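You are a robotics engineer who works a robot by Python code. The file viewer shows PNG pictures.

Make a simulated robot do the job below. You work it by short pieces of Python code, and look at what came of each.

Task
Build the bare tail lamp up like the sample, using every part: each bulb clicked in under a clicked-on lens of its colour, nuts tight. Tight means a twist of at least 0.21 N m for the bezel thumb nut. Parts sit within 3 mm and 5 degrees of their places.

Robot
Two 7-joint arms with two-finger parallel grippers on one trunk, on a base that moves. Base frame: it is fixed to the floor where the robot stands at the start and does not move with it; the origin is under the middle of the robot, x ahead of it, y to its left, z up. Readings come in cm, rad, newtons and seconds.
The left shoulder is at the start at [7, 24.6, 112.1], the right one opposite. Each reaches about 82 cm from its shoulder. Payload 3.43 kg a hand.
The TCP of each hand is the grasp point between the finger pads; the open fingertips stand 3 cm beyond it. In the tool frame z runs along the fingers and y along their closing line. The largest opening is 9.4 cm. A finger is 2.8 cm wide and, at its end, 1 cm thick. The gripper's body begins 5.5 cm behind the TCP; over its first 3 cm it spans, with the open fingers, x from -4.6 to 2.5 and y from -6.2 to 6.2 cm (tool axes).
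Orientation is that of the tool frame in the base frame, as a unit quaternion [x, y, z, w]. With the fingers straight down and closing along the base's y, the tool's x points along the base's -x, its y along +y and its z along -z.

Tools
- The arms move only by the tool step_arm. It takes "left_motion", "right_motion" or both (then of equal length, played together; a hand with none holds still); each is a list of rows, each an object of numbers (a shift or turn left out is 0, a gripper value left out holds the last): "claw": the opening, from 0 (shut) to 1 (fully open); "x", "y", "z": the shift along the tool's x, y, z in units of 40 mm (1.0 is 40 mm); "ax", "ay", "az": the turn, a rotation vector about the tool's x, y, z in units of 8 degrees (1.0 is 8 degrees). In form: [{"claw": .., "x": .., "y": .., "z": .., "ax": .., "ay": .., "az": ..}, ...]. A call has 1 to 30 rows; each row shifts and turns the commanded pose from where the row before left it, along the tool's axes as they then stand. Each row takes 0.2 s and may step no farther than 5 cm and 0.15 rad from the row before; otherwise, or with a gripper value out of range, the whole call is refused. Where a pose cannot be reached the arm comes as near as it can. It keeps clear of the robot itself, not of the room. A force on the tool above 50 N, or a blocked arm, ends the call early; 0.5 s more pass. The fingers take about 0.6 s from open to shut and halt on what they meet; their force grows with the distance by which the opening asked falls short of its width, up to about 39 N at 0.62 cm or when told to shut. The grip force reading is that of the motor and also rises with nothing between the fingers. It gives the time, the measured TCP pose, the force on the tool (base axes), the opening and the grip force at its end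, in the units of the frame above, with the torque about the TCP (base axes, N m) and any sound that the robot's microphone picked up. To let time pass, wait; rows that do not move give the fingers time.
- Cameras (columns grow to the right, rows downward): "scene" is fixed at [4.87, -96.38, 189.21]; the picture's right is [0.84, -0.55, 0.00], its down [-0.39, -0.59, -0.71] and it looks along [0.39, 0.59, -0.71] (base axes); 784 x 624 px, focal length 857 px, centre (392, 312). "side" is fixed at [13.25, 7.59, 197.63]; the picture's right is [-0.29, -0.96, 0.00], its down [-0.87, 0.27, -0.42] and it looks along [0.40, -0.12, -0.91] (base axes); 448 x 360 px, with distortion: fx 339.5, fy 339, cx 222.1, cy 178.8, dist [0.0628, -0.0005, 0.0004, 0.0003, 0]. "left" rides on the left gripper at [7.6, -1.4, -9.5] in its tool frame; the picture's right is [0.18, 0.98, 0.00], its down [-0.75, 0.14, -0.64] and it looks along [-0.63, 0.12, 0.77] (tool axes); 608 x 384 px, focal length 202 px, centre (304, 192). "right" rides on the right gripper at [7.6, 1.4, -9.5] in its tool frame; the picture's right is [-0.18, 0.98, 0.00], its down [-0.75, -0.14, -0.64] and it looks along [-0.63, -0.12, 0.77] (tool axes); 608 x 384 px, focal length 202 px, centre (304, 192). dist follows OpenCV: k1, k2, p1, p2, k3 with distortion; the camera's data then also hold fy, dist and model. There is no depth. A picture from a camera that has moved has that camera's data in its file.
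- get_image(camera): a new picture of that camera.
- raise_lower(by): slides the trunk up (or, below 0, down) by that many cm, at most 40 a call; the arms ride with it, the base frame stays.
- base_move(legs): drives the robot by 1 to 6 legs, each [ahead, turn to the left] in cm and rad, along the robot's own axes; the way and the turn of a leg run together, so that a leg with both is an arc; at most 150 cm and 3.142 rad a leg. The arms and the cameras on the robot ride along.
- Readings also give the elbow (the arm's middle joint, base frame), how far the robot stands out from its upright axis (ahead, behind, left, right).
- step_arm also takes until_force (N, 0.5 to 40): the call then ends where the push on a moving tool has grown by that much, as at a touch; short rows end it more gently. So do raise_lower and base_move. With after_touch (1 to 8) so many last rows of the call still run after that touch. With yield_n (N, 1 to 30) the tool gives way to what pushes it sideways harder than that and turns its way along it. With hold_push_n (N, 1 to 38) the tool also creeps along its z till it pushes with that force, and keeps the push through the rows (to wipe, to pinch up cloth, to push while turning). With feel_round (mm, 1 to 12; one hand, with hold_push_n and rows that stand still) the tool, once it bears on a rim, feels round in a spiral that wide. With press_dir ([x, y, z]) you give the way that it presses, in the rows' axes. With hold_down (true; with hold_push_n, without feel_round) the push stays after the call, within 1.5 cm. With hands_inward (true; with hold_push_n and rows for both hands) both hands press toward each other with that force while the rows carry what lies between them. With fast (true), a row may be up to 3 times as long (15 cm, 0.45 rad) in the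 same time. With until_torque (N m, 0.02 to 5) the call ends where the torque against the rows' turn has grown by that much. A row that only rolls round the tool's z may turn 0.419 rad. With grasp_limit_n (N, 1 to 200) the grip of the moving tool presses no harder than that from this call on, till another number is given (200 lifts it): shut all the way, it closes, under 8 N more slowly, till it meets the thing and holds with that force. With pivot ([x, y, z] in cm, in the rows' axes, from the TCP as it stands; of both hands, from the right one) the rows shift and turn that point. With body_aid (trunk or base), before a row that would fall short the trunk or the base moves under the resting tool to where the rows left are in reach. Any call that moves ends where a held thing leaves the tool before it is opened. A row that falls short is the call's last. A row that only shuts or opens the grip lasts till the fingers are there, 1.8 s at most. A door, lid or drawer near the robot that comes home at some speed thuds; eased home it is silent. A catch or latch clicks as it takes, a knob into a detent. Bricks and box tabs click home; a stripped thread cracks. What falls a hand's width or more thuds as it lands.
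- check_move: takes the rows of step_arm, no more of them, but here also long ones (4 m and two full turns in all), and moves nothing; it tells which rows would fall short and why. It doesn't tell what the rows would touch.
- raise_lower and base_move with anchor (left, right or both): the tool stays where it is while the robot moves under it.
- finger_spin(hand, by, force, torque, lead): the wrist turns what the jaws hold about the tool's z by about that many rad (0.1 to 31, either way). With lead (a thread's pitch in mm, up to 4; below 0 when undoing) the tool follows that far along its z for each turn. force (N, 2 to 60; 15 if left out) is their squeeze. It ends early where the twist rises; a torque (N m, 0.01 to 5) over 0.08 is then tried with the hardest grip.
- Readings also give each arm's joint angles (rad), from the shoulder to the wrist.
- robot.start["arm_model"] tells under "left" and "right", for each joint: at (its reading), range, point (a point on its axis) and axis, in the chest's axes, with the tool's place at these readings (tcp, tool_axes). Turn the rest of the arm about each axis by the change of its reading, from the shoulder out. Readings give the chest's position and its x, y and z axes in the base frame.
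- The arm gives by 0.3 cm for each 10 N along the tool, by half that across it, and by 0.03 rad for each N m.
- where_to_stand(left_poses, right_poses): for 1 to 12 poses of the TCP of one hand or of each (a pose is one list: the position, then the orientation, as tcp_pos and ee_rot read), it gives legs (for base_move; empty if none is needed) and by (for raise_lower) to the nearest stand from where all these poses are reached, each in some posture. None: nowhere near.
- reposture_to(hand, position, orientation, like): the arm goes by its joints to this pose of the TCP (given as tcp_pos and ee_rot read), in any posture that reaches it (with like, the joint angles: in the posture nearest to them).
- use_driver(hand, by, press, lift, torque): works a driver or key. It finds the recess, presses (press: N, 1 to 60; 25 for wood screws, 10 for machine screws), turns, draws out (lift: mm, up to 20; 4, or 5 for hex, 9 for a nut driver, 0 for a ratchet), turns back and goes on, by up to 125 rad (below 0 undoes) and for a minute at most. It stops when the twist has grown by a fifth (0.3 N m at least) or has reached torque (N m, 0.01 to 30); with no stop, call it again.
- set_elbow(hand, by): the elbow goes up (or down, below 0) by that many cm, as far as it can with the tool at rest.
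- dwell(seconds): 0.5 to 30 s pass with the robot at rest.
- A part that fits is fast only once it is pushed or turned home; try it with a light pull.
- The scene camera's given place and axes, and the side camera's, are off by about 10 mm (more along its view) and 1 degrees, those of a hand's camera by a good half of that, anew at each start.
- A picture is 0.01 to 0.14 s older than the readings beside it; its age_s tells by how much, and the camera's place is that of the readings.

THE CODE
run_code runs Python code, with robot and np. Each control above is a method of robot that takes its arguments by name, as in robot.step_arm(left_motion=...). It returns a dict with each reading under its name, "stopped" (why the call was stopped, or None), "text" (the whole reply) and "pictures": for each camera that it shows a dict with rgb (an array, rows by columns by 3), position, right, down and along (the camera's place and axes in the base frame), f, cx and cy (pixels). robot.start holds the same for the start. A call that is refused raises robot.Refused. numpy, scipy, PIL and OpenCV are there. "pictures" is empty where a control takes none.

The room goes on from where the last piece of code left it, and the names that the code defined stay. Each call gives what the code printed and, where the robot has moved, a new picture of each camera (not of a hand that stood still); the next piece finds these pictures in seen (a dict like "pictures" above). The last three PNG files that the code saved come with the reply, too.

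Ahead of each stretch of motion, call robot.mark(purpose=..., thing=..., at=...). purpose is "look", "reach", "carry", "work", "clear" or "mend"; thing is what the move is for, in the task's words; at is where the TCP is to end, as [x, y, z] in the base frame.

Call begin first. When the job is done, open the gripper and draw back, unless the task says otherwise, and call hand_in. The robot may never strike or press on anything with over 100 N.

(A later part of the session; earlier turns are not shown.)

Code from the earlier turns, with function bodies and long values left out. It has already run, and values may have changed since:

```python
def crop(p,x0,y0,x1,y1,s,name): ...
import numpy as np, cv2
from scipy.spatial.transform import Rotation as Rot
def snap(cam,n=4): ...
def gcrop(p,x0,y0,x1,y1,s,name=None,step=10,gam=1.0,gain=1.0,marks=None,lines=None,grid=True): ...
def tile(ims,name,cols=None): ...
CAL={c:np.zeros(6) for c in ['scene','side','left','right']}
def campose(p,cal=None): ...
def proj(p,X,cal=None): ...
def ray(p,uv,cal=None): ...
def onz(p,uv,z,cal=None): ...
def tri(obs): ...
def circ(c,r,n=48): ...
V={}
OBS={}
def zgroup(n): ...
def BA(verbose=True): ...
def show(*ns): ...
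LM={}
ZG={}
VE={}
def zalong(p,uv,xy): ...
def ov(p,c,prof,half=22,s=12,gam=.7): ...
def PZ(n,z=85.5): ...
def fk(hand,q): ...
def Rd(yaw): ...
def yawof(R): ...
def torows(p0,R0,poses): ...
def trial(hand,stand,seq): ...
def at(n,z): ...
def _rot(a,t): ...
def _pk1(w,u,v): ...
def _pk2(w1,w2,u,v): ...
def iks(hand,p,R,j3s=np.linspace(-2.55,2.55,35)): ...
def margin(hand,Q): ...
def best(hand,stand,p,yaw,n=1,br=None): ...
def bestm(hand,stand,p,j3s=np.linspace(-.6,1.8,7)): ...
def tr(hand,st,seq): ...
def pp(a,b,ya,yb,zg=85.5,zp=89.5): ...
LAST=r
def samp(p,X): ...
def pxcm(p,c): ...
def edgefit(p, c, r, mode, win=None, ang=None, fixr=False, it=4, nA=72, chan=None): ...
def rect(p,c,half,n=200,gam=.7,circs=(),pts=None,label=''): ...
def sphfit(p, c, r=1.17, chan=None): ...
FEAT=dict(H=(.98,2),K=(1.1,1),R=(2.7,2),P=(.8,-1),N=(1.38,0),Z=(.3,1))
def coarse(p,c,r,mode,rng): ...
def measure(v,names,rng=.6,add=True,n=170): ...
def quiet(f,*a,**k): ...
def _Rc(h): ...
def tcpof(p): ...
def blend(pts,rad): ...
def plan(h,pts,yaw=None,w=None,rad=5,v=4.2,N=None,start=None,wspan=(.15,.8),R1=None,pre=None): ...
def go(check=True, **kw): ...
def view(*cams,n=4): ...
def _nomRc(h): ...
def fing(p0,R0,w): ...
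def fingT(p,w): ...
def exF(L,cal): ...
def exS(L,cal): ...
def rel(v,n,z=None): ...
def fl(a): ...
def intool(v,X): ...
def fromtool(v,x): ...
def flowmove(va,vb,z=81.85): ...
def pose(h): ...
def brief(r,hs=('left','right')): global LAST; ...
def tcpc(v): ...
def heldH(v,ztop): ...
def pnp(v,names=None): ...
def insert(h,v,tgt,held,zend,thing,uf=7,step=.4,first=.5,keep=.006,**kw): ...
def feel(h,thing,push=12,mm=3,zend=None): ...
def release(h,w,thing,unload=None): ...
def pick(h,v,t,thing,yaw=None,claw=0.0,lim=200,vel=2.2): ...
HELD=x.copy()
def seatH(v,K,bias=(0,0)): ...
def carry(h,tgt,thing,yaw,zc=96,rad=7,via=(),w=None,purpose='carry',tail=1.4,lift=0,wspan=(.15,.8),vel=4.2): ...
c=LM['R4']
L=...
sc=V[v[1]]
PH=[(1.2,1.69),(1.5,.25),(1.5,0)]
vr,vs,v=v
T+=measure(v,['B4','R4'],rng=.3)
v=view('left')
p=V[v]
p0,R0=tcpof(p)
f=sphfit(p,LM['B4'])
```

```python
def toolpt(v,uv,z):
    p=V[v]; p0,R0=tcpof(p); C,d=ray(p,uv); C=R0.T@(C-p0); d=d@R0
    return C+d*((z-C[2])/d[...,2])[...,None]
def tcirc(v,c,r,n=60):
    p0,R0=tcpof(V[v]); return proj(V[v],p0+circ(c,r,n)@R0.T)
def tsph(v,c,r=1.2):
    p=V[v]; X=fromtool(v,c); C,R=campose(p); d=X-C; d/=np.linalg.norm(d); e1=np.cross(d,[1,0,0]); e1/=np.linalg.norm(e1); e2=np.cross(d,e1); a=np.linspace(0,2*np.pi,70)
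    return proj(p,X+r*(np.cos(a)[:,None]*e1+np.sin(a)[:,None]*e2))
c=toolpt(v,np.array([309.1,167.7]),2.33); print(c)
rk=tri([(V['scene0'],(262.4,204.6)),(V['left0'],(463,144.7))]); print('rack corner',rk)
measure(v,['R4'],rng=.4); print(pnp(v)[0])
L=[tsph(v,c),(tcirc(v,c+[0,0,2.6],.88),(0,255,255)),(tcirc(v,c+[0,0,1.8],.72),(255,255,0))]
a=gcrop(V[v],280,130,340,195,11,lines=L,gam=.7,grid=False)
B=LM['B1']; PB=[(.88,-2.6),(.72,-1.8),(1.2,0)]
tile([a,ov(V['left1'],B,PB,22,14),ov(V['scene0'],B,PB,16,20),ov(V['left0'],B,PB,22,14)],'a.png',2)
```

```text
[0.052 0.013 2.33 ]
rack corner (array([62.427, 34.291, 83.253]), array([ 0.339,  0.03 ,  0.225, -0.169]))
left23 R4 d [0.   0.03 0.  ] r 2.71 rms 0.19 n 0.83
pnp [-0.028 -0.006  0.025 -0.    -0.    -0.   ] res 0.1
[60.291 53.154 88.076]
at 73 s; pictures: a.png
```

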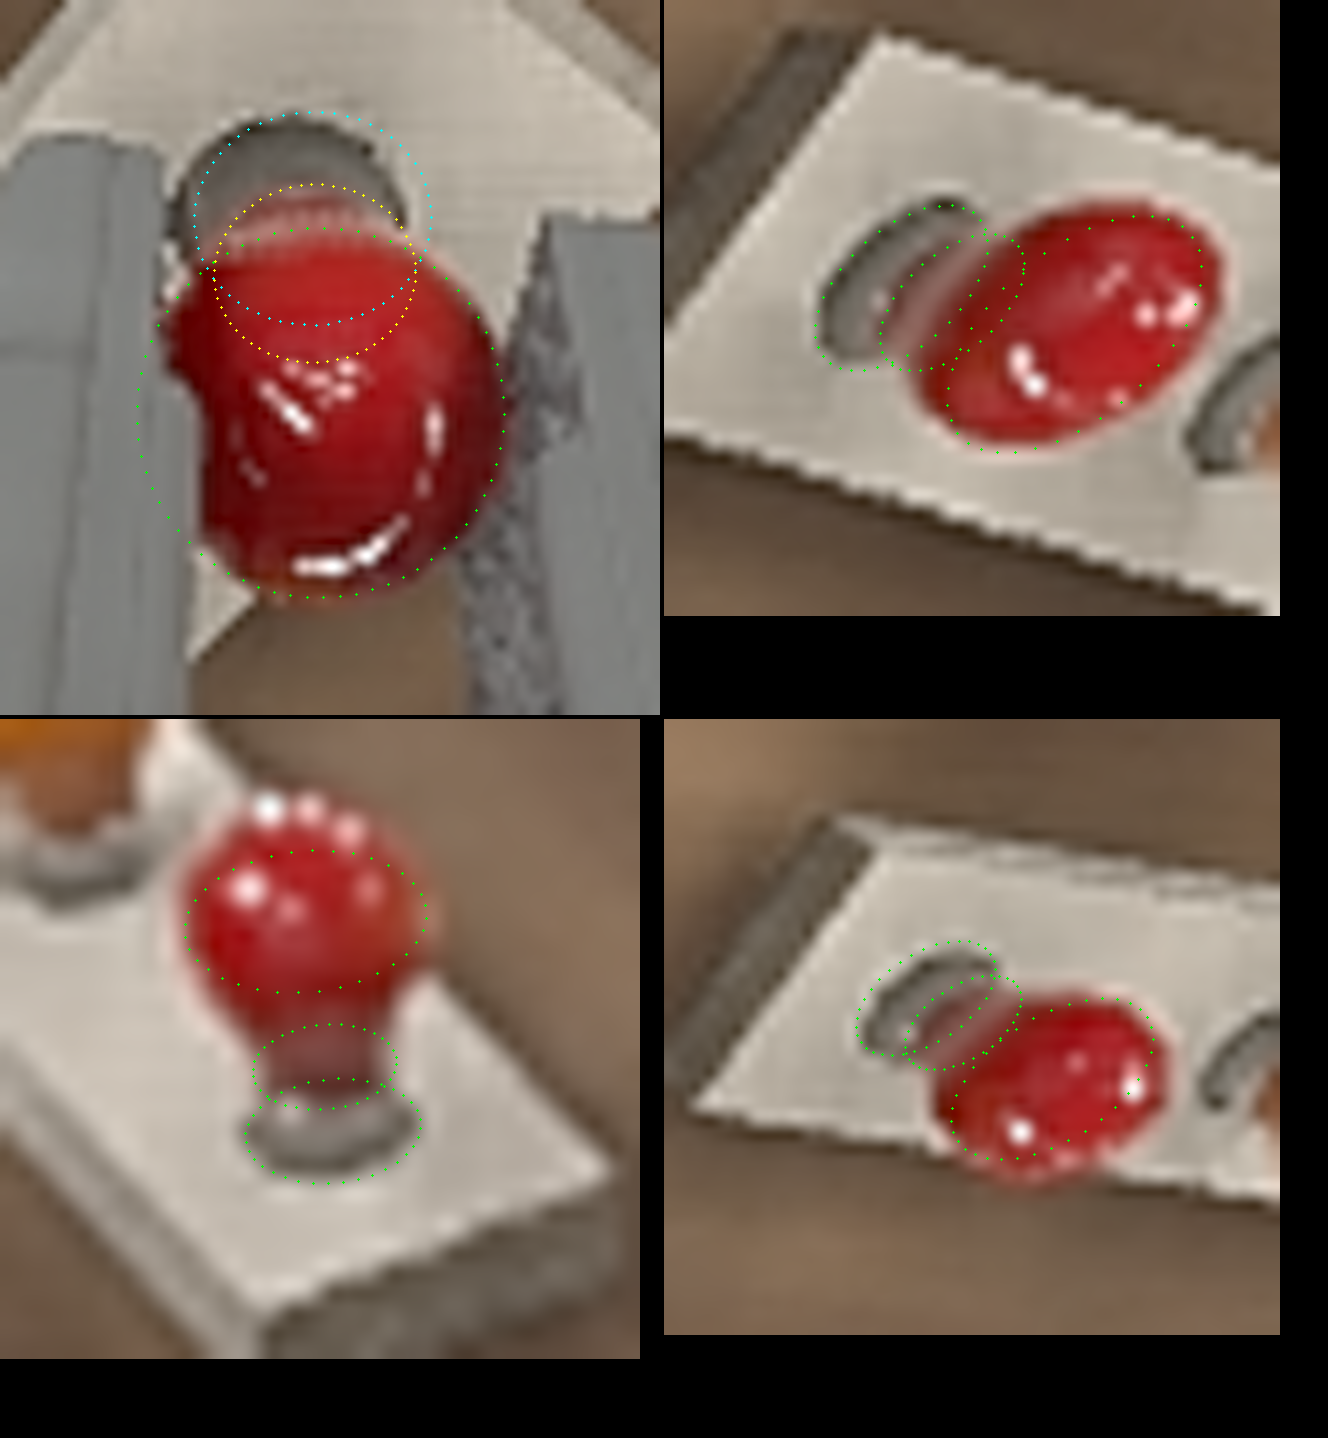

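```python
GB=c.copy()
r=carry('left',at('T1',95.4),'red bulb',-60,zc=97.5,via=[[57,22,97.5]],lift=2.2)
if r:
    v,vs,vr=view('left','scene','right')
    T=measure(v,['T2','T3'],rng=.5); print(pnp(v)[0])
    X=fromtool(v,GB); p0,R0=tcpc(v); X=p0+R0@GB
    L=[tsph(v,GB),(tcirc(v,GB+[0,0,3.7],.73),(0,255,255))]
    a=gcrop(V[v],280,115,340,195,10,lines=L,gam=.7,grid=True)
    PB=[(.73,-3.7),(1.2,0)]
    tile([a,ov(V[vs],X,PB,25,16)],'a.png'); tile(T,'b.png')
```

```text
t 77.7 stopped: None {}
  left [51.91 -4.47 95.54] yaw -59.8 tilt [-0.001 -0.002] F [-0.3, 0.2, -1.0] M [-0.03, 0.01, -0.04] w 2.34 g 22.1 q [ 2.3 -0.1  1.   1.7 -0.4 -1.2  0.5] {}
left24 T2 d [-0.07  0.09  0.  ] r 0.78 rms 0.20 n 0.96
left24 T3 failed TypeError("'NoneType' object is not subscriptable")
pnp [-0.012  0.089  0.056 -0.    -0.     0.   ] res 0.05
[51.933 -4.506 95.55 ]
at 78 s; pictures: scene, left, side, a.png, b.png
```

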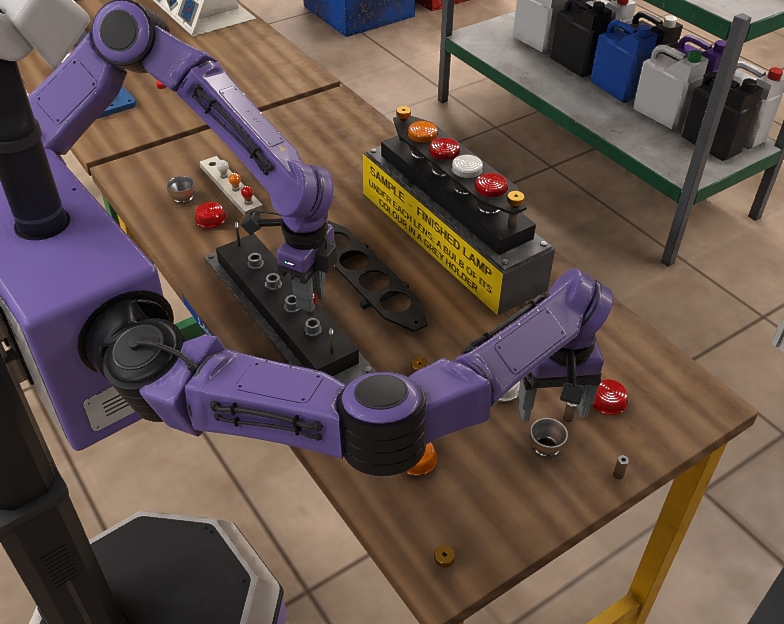

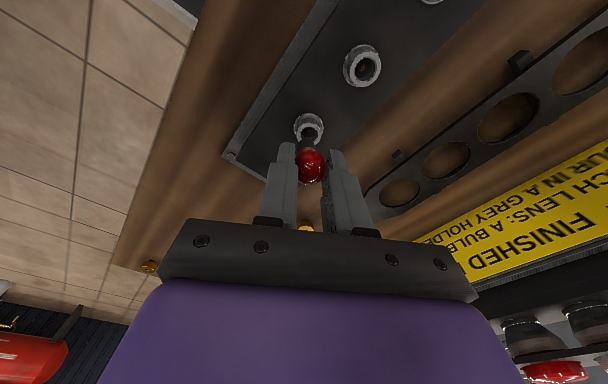

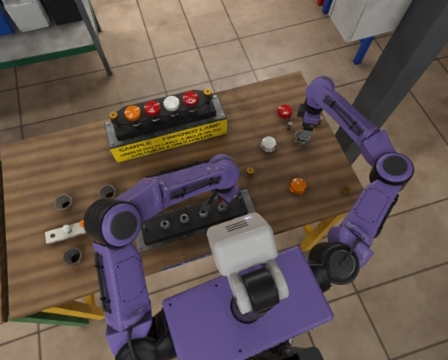

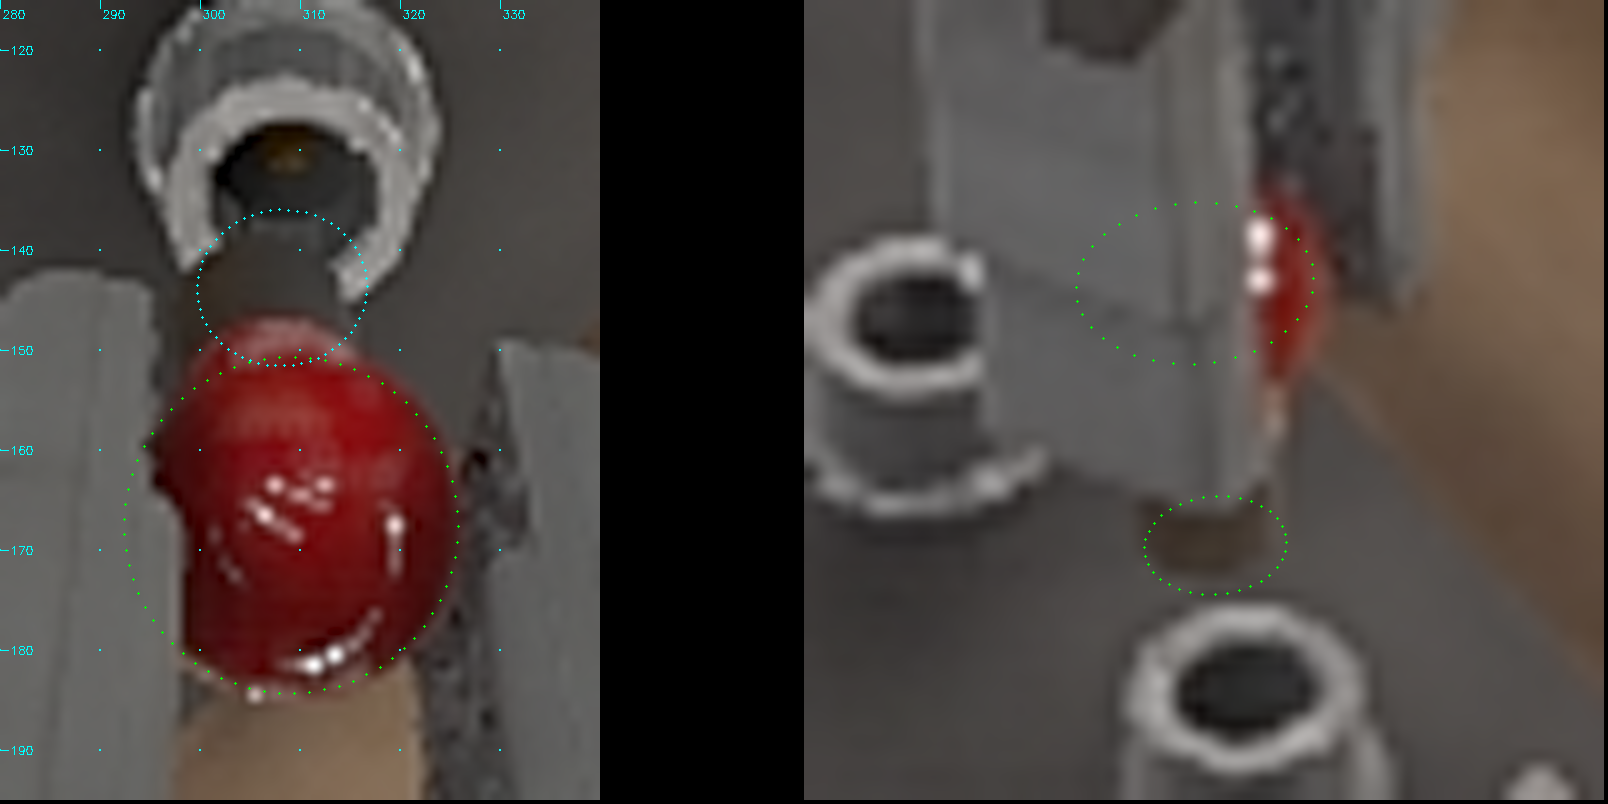

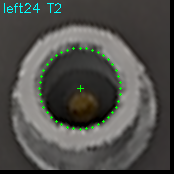

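```python
V[v]=snap('left',16); V[vs]=snap('scene',12)
def stretch(p,x0,y0,x1,y1,s,lo,hi,**k):
    q=dict(p); q['rgb']=np.clip((p['rgb']-lo)/(hi-lo),0,1)*255; return gcrop(q,x0,y0,x1,y1,s,**k)
tip=GB+[0.0,-.16,3.45]
a=stretch(V[v],290,122,325,157,22,10,75,step=5,lines=[tcirc(v,tip,.7)])
p0,R0=tcpc(v); X=p0+R0@tip; u=proj(V[vs],X)
b=stretch(V[vs],u[0]-12,u[1]-12,u[0]+12,u[1]+12,32,20,90,step=5,lines=[proj(V[vs],circ(X,.7))])
tile([a,b],'a.png')
p=V[v]; f=edgefit(p,LM['T1'],.78,1,ang=lambda a:np.cos(a-np.radians(120))>-.1,fixr=True,win=.25); f2=edgefit(p,LM['T1'],1.2,-1,ang=lambda a:np.abs(np.sin(a-np.radians(120)))>.5,win=.2)
print(f['c'],f['rms'],f2['c'],f2['r'],LM['T1'],intool(v,f['c']),intool(v,f2['c']))
```

```text
[52.021 -4.388 87.383] 0.23194104475011407 [52.025 -4.419 87.383] 1.1905556369188537 [52.1   -4.532 87.383] [-0.044  0.16   8.149] [-0.073  0.148  8.149]
at 78 s; pictures: a.png
```

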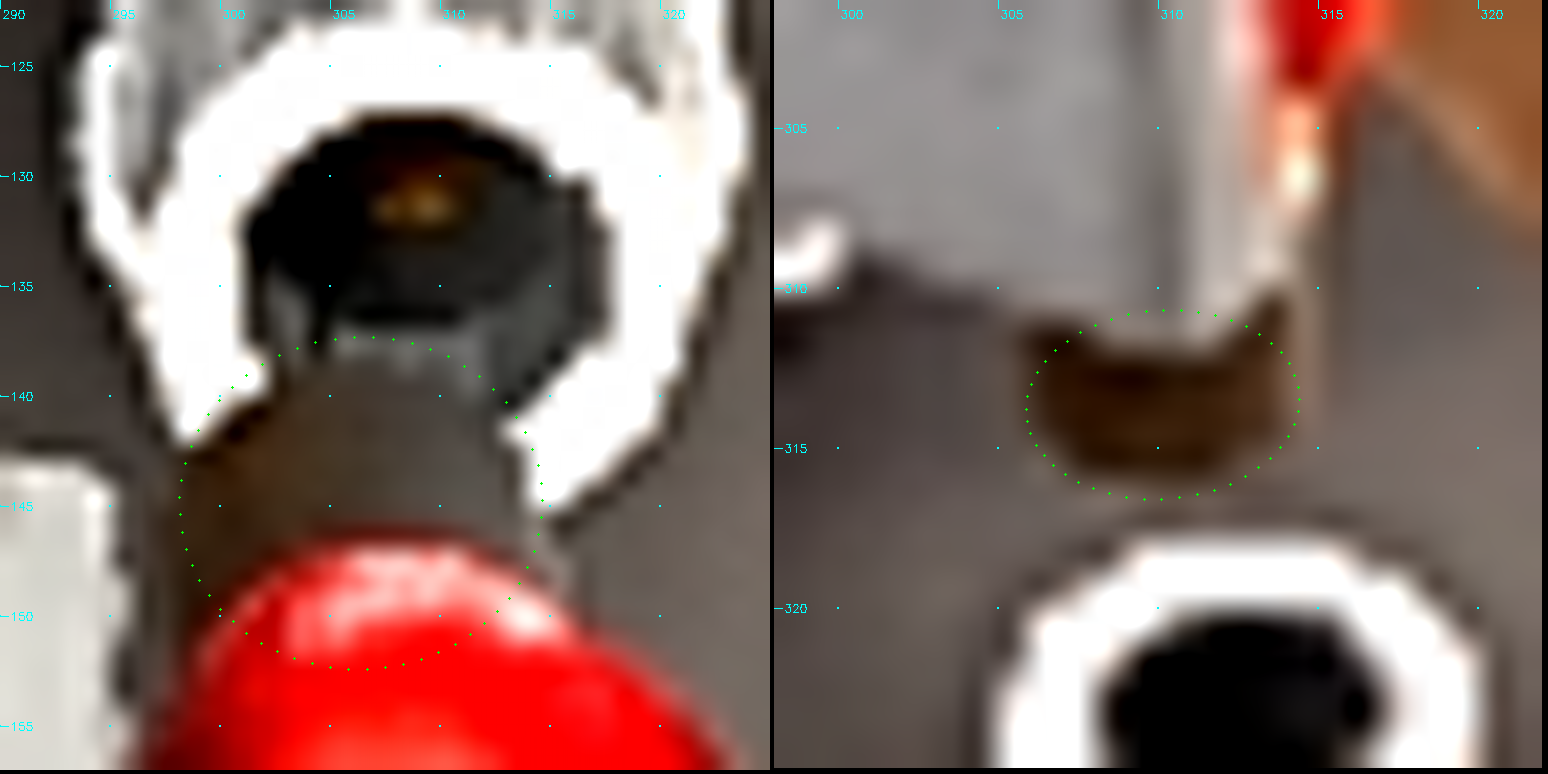

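```python
def relc(v,uv,z):
    p=V[v]; return onz(p,np.array(uv),z,CAL[p['cam']]+VE.get(v,0))
def upright(R0,axis):
    a=R0@np.array(axis,float); a/=np.linalg.norm(a); w=np.cross(a,[0,0,-1.]); return Rot.from_rotvec(w).as_matrix()@R0
def insert(h,v,tgt,held,zend,thing,uf=7,step=.4,first=.5,keep=.006,axis=(0,0,1),**kw):
    p0,R0=tcpc(v); R1=upright(R0,axis)
    if np.linalg.norm(Rot.from_matrix(R1@R0.T).as_rotvec())<keep: R1=R0
    xy=(np.r_[tgt[:2],0]-R1@np.asarray(held))[:2]
    zal=p0[2]-first
    robot.mark(purpose='carry',thing=thing,at=fl(np.r_[xy,zend]))
    n=max(1,int(np.ceil((zal-zend)/step)))
    W=[(np.r_[xy,z],R1) for z in np.linspace(zal,zend,n+1)]
    print('shift',(xy-p0[:2]).round(2),'to',xy.round(2))
    return brief(robot.step_arm(**{h+'_motion':torows(p0,R0,W)},until_force=uf,**kw),(h,))
tg=relc(v,(f['uv']+f2['uv'])/2,LM['T1'][2]); print(tg)
tip=GB+[-.02,-.16,3.3]; AX=tip-GB
r=insert('left',v,tg,tip,91.3,'red bulb',axis=AX)
v=view('left'); measure(v,['T2'],rng=.5); p0,R0=pnp(v); print(p0,p0+R0@tip,p0+R0@GB)
gcrop(V[v],275,115,345,195,9,'a.png',lines=[tsph(v,GB)],gam=.7)
```

```text
[52.09  -4.502 87.383]
shift [ 0.08 -0.12] to [52.01 -4.62]
t 80.2 stopped: stopped in row 10 (left hand): the force on the tool changed by as much as was asked; the commanded pose now lies on the row's line, as far along as the tool got {}
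  left [51.96 -4.81 93.05] yaw -59.8 tilt [0.042 0.026] F [-0.2, 0.9, 0.2] M [-0.03, -0.02, -0.05] w 2.34 g 22.5 q [ 2.3 -0.1  1.   1.7 -0.5 -1.1  0.5] {}
left25 T2 d [-0.04 -0.14  0.  ] r 0.78 rms 0.14 n 0.90
pnp [ 0.117 -0.081 -0.009  0.     0.001  0.   ] res 0.1
[51.984 -4.714 93.06 ] [52.07  -4.612 87.43 ] [52.064 -4.601 90.734]
at 80 s; pictures: scene, left, side, a.png
```

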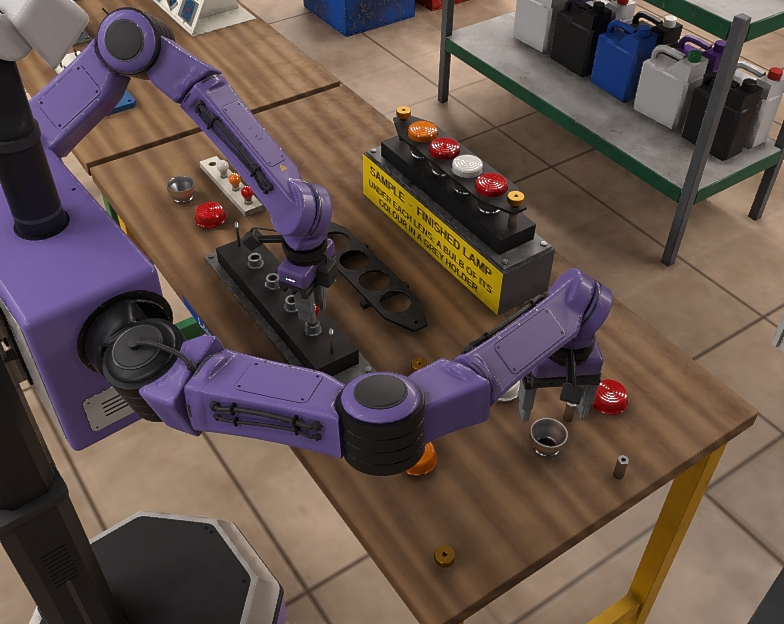

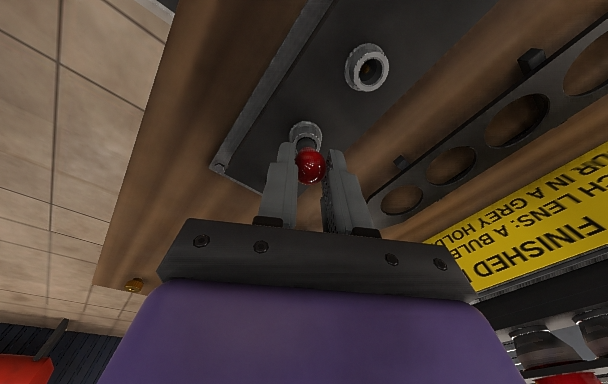

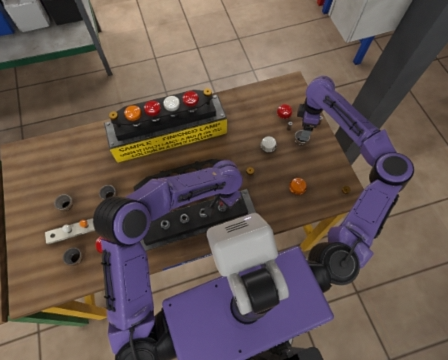

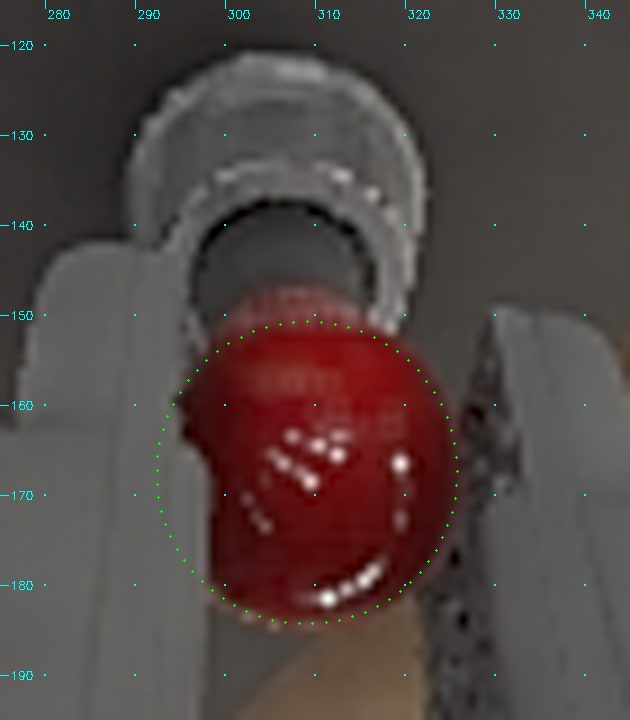

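```python
def feel(h,thing,push=12,mm=3,zend=None,pre=None):
    p,R=pose(h); robot.mark(purpose='work',thing=thing,at=fl([p[0],p[1],zend or p[2]-.8]))
    d=R.T@np.array([0,0,-1.]); kw={}
    if np.linalg.norm(d[:2])>.012: kw['press_dir']=[float(x) for x in d]
    return brief(robot.step_arm(**{h+'_motion':[{'z':0.0}]*3},hold_push_n=push,feel_round=mm,**kw),(h,))
r=feel('left','red bulb',push=20,mm=2.5,zend=91.9)
v=view('left'); measure(v,['T2'],rng=.5); p0,R0=pnp(v); print(p0,p0+R0@tip,p0+R0@GB)
gcrop(V[v],275,115,345,195,9,'a.png',lines=[tsph(v,GB)],gam=.7)
```

```text
t 82.6 stopped: stopped in row 3 (left hand): it sank and bears again, or is held from two sides; the commanded pose is now the measured one {'the left tool went since the first touch': [-0.16, 0.11, -0.08], 'heard': 'snap'}
  left [51.87 -4.65 91.87] yaw -59.8 tilt [0.052 0.038] F [-4.1, 0.5, 2.8] M [0.0, 0.03, 0.02] w 2.34 g 23.0 q [ 2.3 -0.2  0.9  1.7 -0.5 -1.1  0.5] {'left_mean force': [-1.08, 1.36, 4.64]}
left26 T2 d [-0.12 -0.08  0.  ] r 0.78 rms 0.15 n 1.00
pnp [0.134 0.023 0.005 0.    0.    0.   ] res 0.03
[51.881 -4.627 91.871] [52.035 -4.458 86.244] [51.989 -4.487 89.547]
at 83 s; pictures: scene, left, side, a.png
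```

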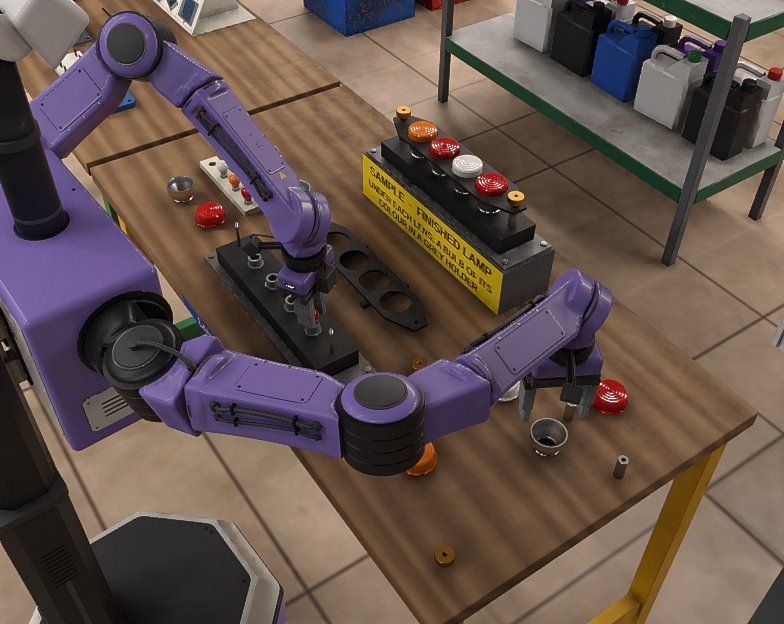

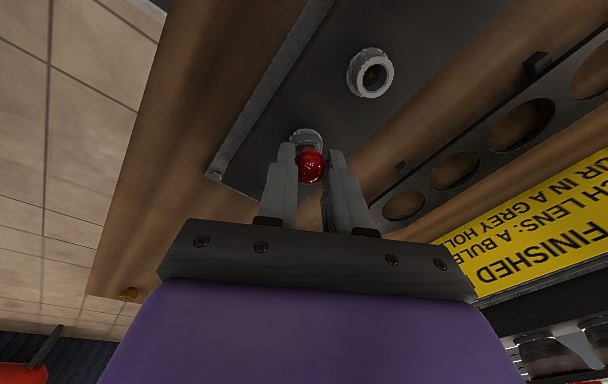

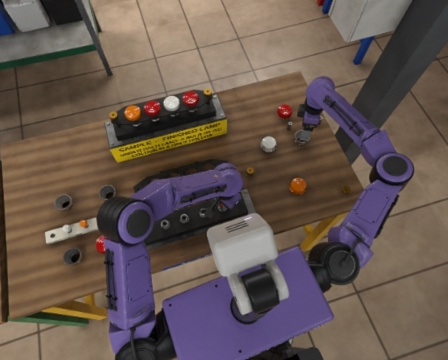

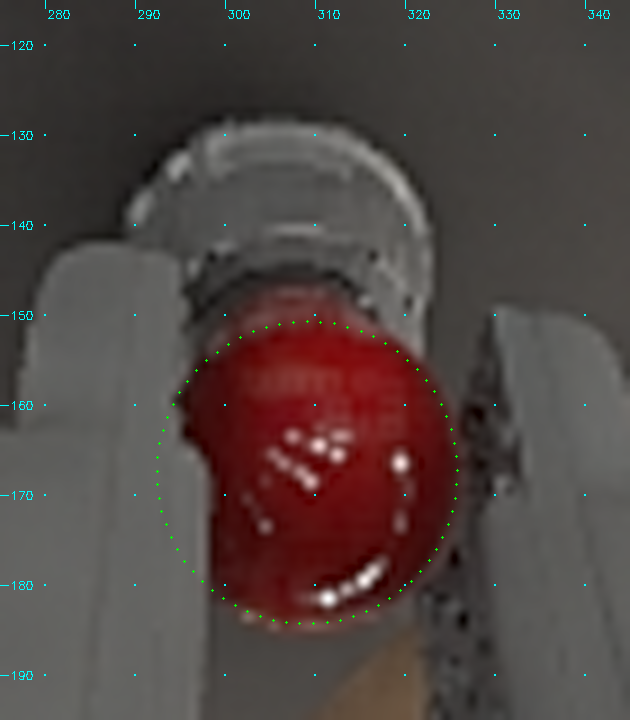

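```python
def shift(h,d,thing,purpose='work',n=1,still=2,**kw):
    p,R=pose(h); robot.mark(purpose=purpose,thing=thing,at=fl(p+d)); t=R.T@np.array(d,float)/4/n
    return brief(robot.step_arm(**{h+'_motion':[dict(x=float(t[0]),y=float(t[1]),z=float(t[2]))]*n+[{'z':0.0}]*still},**kw),(h,))
va=v; sa=snap('scene',6)
r=shift('left',np.array([-.07,0,.42]),'red bulb')
v=view('left'); measure(v,['T2'],rng=.5); p0,R0=pnp(v); print(p0); sb=snap('scene',6)
tile([gcrop(V[k],280,120,335,175,8,gam=.6,step=5) for k in(va,v)]+[gcrop(s_,295,300,335,340,11,gam=.6,step=5) for s_ in(sa,sb)],'a.png',4)
```

```text
t 83.4 stopped: None {'heard': 'pop'}
  left [51.92 -4.71 92.3 ] yaw -59.9 tilt [0.053 0.036] F [0.1, -0.4, 0.8] M [-0.04, -0.01, -0.01] w 2.34 g 22.9 q [ 2.3 -0.2  0.9  1.7 -0.5 -1.1  0.5] {'left_mean force': [-1.08, 0.79, -1.83]}
left27 T2 d [-0.   -0.05  0.  ] r 0.78 rms 0.12 n 0.97
pnp [ 0.04  -0.059  0.017 -0.     0.     0.   ] res 0.06
[51.963 -4.691 92.316]
at 83 s; pictures: scene, left, side, a.png
```

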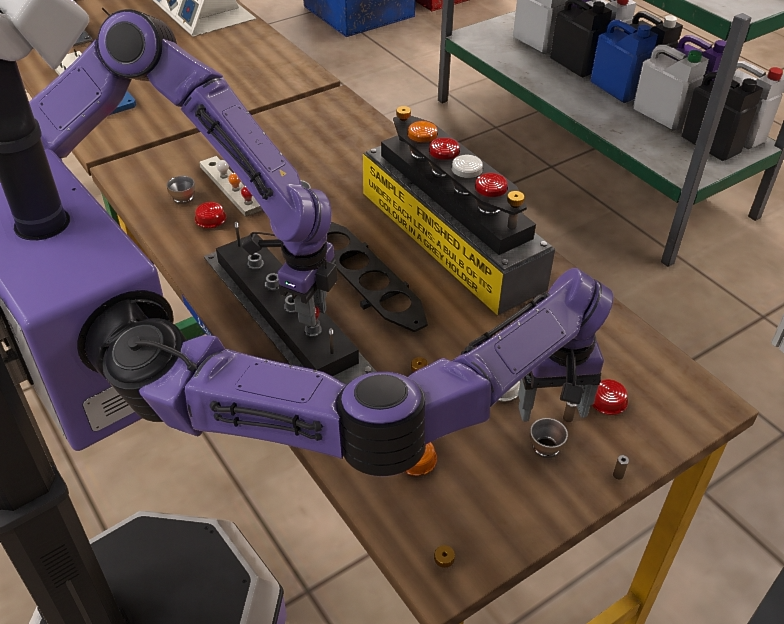

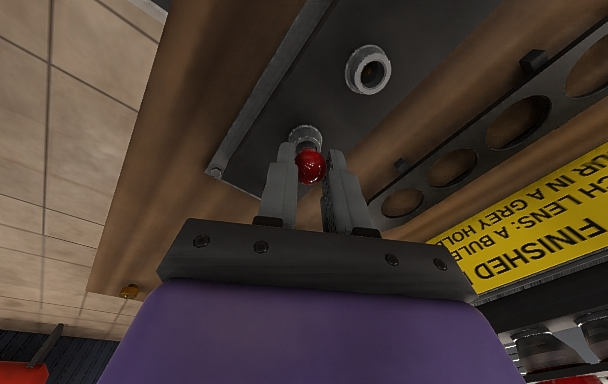

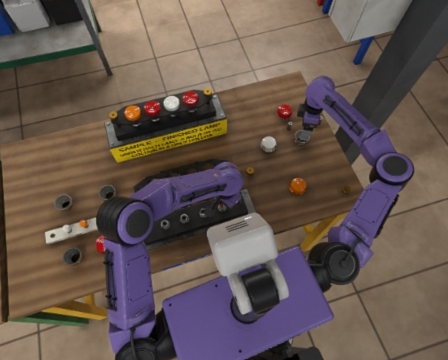

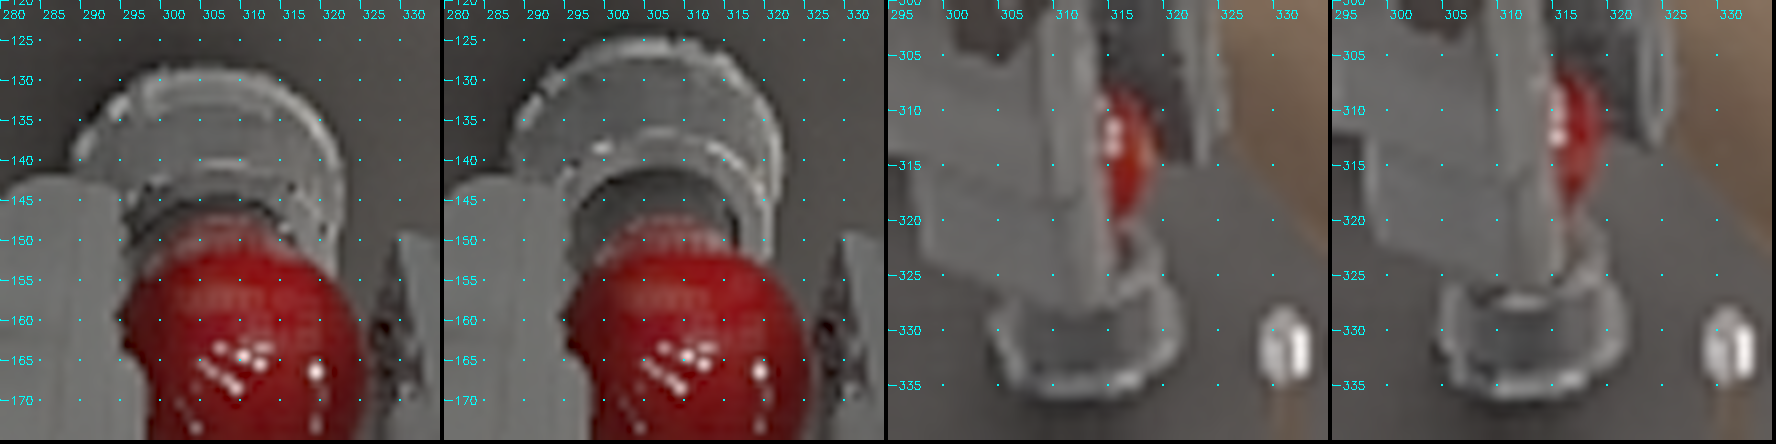

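```python
p,R=pose('left'); robot.mark(purpose='work',thing='red bulb',at=fl([p[0],p[1],93.3]))
r=shift('left',np.array([0,.03,1.0]),'red bulb',n=2,still=0)
v=view('left'); measure(v,['T2'],rng=.5); p0,R0=pnp(v); print(p0,p0+R0@tip)
a=gcrop(V[v],280,120,335,175,8,gam=.6,step=5)
r=shift('left',np.array([0,0,-2.0]),'red bulb',n=8,still=0,until_force=16)
v=view('left'); measure(v,['T2'],rng=.5); p0,R0=pnp(v); print(p0,p0+R0@tip)
tile([a,gcrop(V[v],280,120,335,175,8,gam=.6,step=5)],'a.png')
```

```text
t 84.3 stopped: None {}
  left [52.02 -4.71 93.3 ] yaw -59.9 tilt [0.052 0.037] F [-0.3, 0.0, 0.2] M [0.0, 0.02, 0.0] w 2.34 g 22.4 q [ 2.3 -0.1  1.   1.7 -0.5 -1.1  0.5] {}
left28 T2 d [ 0.08 -0.04  0.  ] r 0.78 rms 0.15 n 1.00
pnp [-0.043 -0.04  -0.073  0.001  0.    -0.   ] res 0.08
[51.987 -4.638 93.285] [52.135 -4.472 87.657]
t 86.2 stopped: None {'heard': 'snap'}
  left [51.79 -4.58 91.8 ] yaw -59.8 tilt [0.058 0.037] F [-0.7, 2.6, 14.4] M [0.11, 0.0, 0.01] w 2.34 g 22.4 q [ 2.3 -0.2  0.9  1.7 -0.5 -1.1  0.5] {}
left29 T2 d [-0.06 -0.01  0.  ] r 0.78 rms 0.15 n 0.99
pnp [ 0.047  0.006  0.027 -0.     0.     0.   ] res 0.08
[51.847 -4.619 91.826] [52.036 -4.454 86.2  ]
at 86 s; pictures: scene, left, side, a.png
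```

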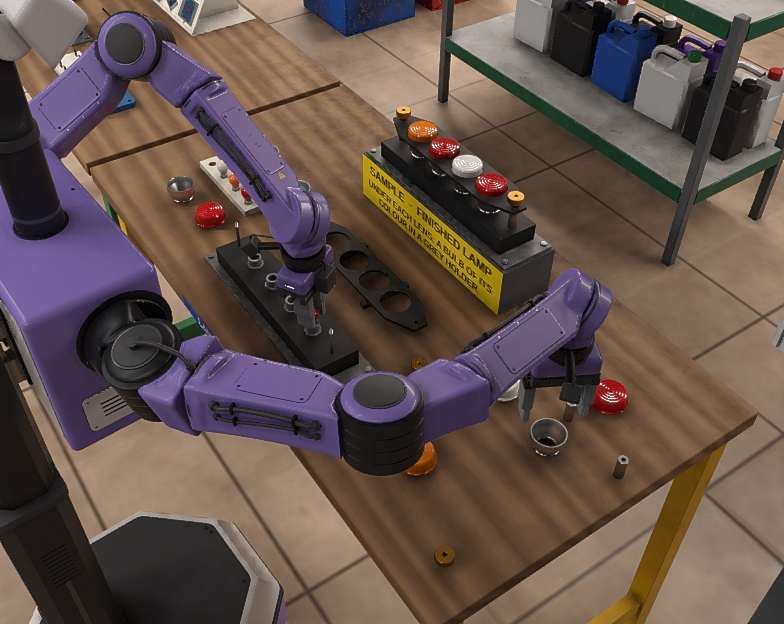

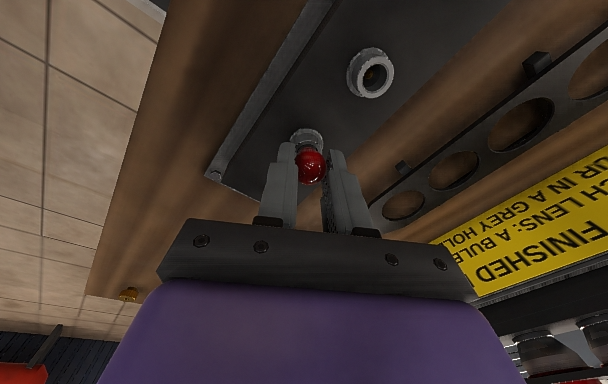

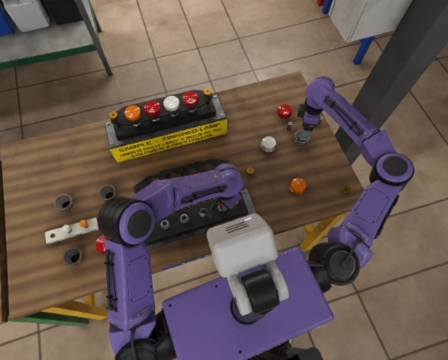

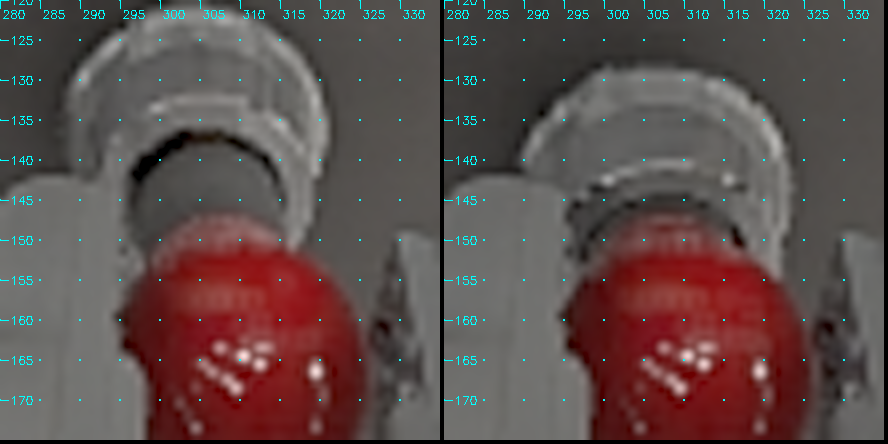

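```python
r=shift('left',np.array([0,0,.45]),'red bulb',still=3)
F=r['left_mean force'][2]; d=(F+2.2)*.033; print(d)
r=shift('left',np.array([0,0,d]),'red bulb',still=3)
v=view('left'); measure(v,['T2'],rng=.5); p0,R0=pnp(v); print(p0,p0+R0@tip)
gcrop(V[v],280,120,335,175,8,'a.png',gam=.6,step=5)
```

```text
t 87.1 stopped: None {}
  left [51.83 -4.6  91.79] yaw -59.8 tilt [0.056 0.037] F [-1.7, 0.5, 4.7] M [0.04, -0.02, 0.0] w 2.34 g 22.1 q [ 2.3 -0.2  0.9  1.7 -0.5 -1.1  0.5] {'left_mean force': [-1.31, 0.03, 5.91]}
0.26763
t 88.0 stopped: None {}
  left [51.83 -4.6  91.79] yaw -59.9 tilt [0.054 0.037] F [-1.7, -0.7, -2.0] M [-0.01, -0.09, -0.04] w 2.34 g 22.9 q [ 2.3 -0.2  0.9  1.7 -0.5 -1.1  0.5] {'left_mean force': [-2.02, -1.66, -2.35]}
left30 T2 d [-0.04 -0.07  0.  ] r 0.78 rms 0.14 n 0.96
pnp [ 0.067 -0.033 -0.025 -0.     0.     0.   ] res 0.06
[51.885 -4.615 91.813] [52.044 -4.451 86.186]
at 88 s; pictures: scene, side, a.png
```

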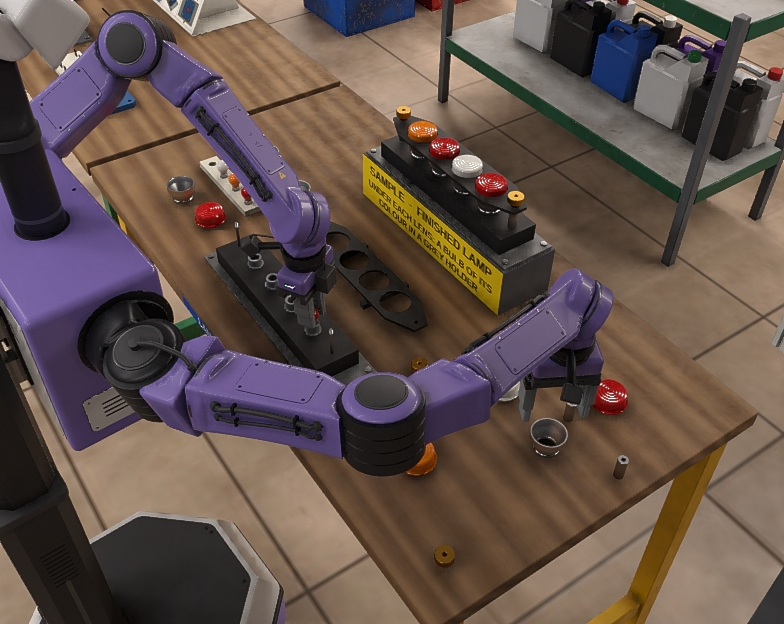

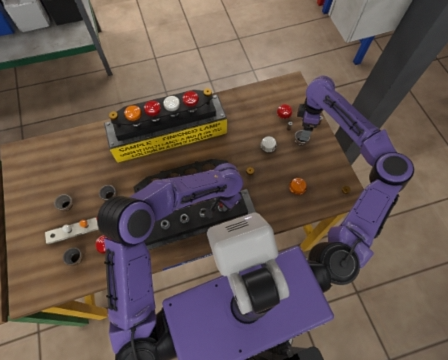

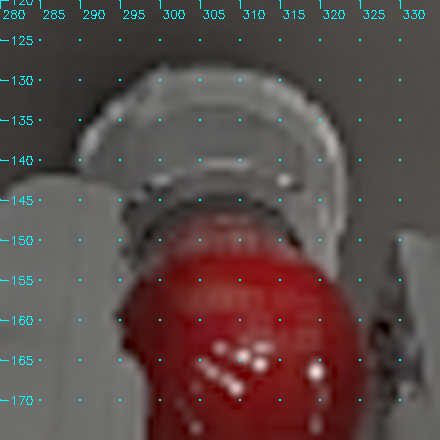

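```python
release('left',4.4,'red bulb')
r=carry('left',at('B3',93),'white bulb',-60,zc=96.5,via=[[57,22,96.5]],purpose='reach',lift=1.5)
if r:
    v,vs=view('left','scene'); T=measure(v,['B3','R4'],rng=.5)
    LM['G1']=LM['T1']+[0,0,2.15]
    tile(T+[ov(V[vs],LM['K1'],[(1.5,0),(1.2,1.7),(1.2,3.85)],19,8)],'a.png')
    gcrop(V[v],280,100,345,165,9,'b.png',lines=[proj(V[v],circ(LM['B3']+[0,0,-2.47],.85)),tsph(v,intool(v,LM['B3']))],gam=1.3)
```

```text
t 88.6 stopped: None {}
  left [51.98 -4.48 91.96] yaw -59.8 tilt [0.055 0.037] F [-0.7, -0.6, 0.3] M [0.0, 0.01, 0.01] w 4.4 g 0.0 q [ 2.3 -0.2  0.9  1.7 -0.5 -1.1  0.5] {'left_mean force': [-0.89, -0.62, -1.32]}
t 93.0 stopped: None {}
  left [60.09 47.51 92.92] yaw -60.2 tilt [-0.002 -0.002] F [-0.1, 0.4, 0.4] M [0.02, 0.02, 0.01] w 4.4 g 0.1 q [ 2.4  1.   0.5  1.6 -0.7 -1.5 -0.4] {}
left31 B3 d [0.11 0.02 0.03] r 1.08 rms 0.32 n 1.00
left31 R4 d [0.05 0.02 0.  ] r 2.67 rms 0.20 n 1.00
at 93 s; pictures: scene, left, side, a.png, b.png
```

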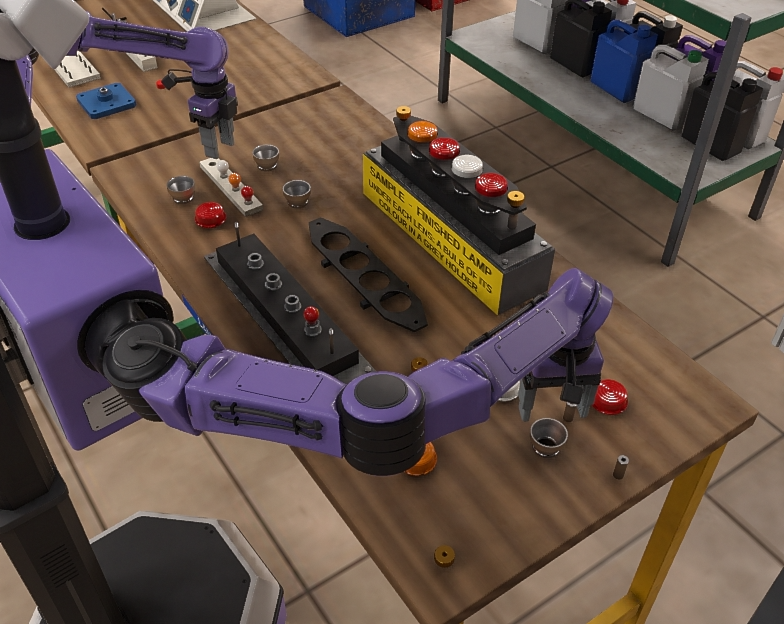

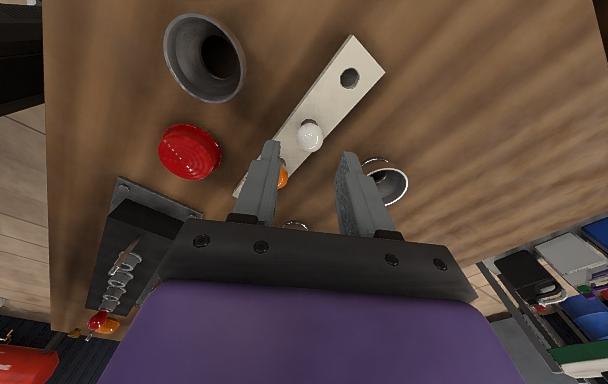

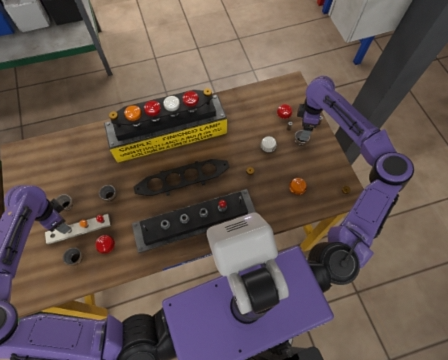

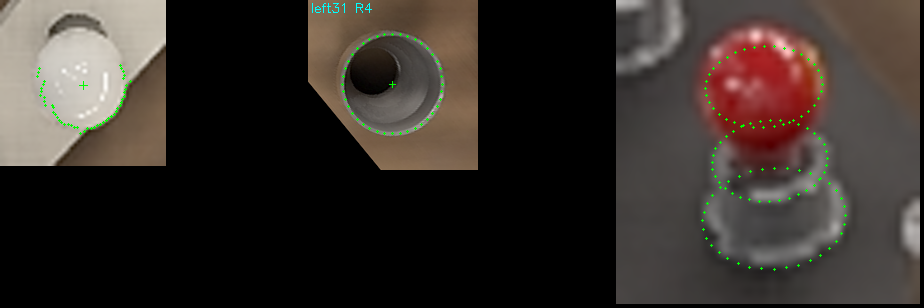

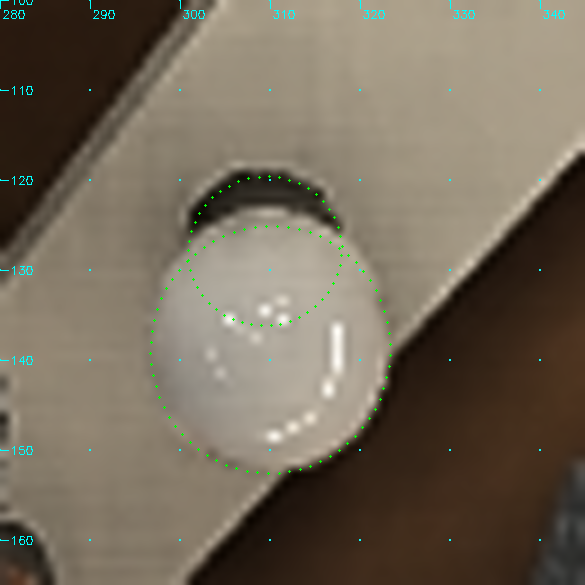

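```python
OBS[v]['B3']=(310.2,138.6)
FEAT['Q']=(.85,1); ZG.update(Q1='Q',Q2='Q',Q3='Q',Q4='Q'); LM['Q4']=LM['B4']+[0,0,-2.47]
T=measure(v,['Q4'],rng=.3); LM['Q4']=onz(V[v],np.array(OBS[v]['Q4']),83.25,CAL['left']); pnp(v,['B3','R4']); LM['Q4']=relc(v,OBS[v]['Q4'],83.25); print(LM['Q4'])
def down(h,v,t,thing,yaw=None,vel=2.2):
    p0,R0=tcpc(v); t=np.array(t,float)
    robot.mark(purpose='reach',thing=thing,at=fl(t))
    mid=np.r_[t[:2],t[2]+(p0[2]-t[2])*.55]
    rows,W=plan(h,[mid,t],yaw=yaw,rad=1.5,v=vel,start=(p0,R0))
    return brief(robot.step_arm(**{h+'_motion':rows}),(h,))
def shut(h,thing,lim=200,d=None,claw=0.0):
    p,R=pose(h); robot.mark(purpose='reach',thing=thing,at=fl(p)); rows=[{'claw':claw}]
    if d is not None: rows=[dict(x=float(d[0]/4),y=float(d[1]/4),z=float(d[2]/4))]+rows
    return brief(robot.step_arm(**{h+'_motion':rows},grasp_limit_n=lim),(h,))
down('left',v,LM['B3']+[0,0,2.45],'white bulb')
v=view('left'); T=measure(v,['Q4','R4'],rng=.4); p0,R0=pnp(v); g=R0.T@(LM['B3']-p0); print('globe in tool',g)
gcrop(V[v],275,125,345,195,9,'b.png',lines=[tcirc(v,g+[0,0,2.47],.85),tsph(v,g)],gam=1.)
```

```text
left31 Q4 d [-0.08  0.02  0.  ] r 0.79 rms 0.28 n 1.00
pnp [-0.003  0.051 -0.104 -0.    -0.     0.   ] res 0.16
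[60.083 53.078 83.25 ]
t 94.3 stopped: None {}
  left [60.24 47.47 88.17] yaw -60.1 tilt [-0.001 -0.004] F [-0.3, -0.3, 0.0] M [0.02, -0.01, 0.0] w 4.4 g 0.1 q [ 2.3  1.   0.5  1.6 -0.8 -1.3 -0.5] {}
left32 Q4 d [-0.06 -0.1   0.  ] r 0.80 rms 0.38 n 1.00
left32 R4 d [-0.15 -0.19  0.  ] r 2.73 rms 0.38 n 0.93
pnp [ 0.135 -0.107  0.092 -0.     0.     0.001] res 0.13
globe in tool [ 0.114 -0.019  2.419]
at 94 s; pictures: scene, left, side, b.png
```

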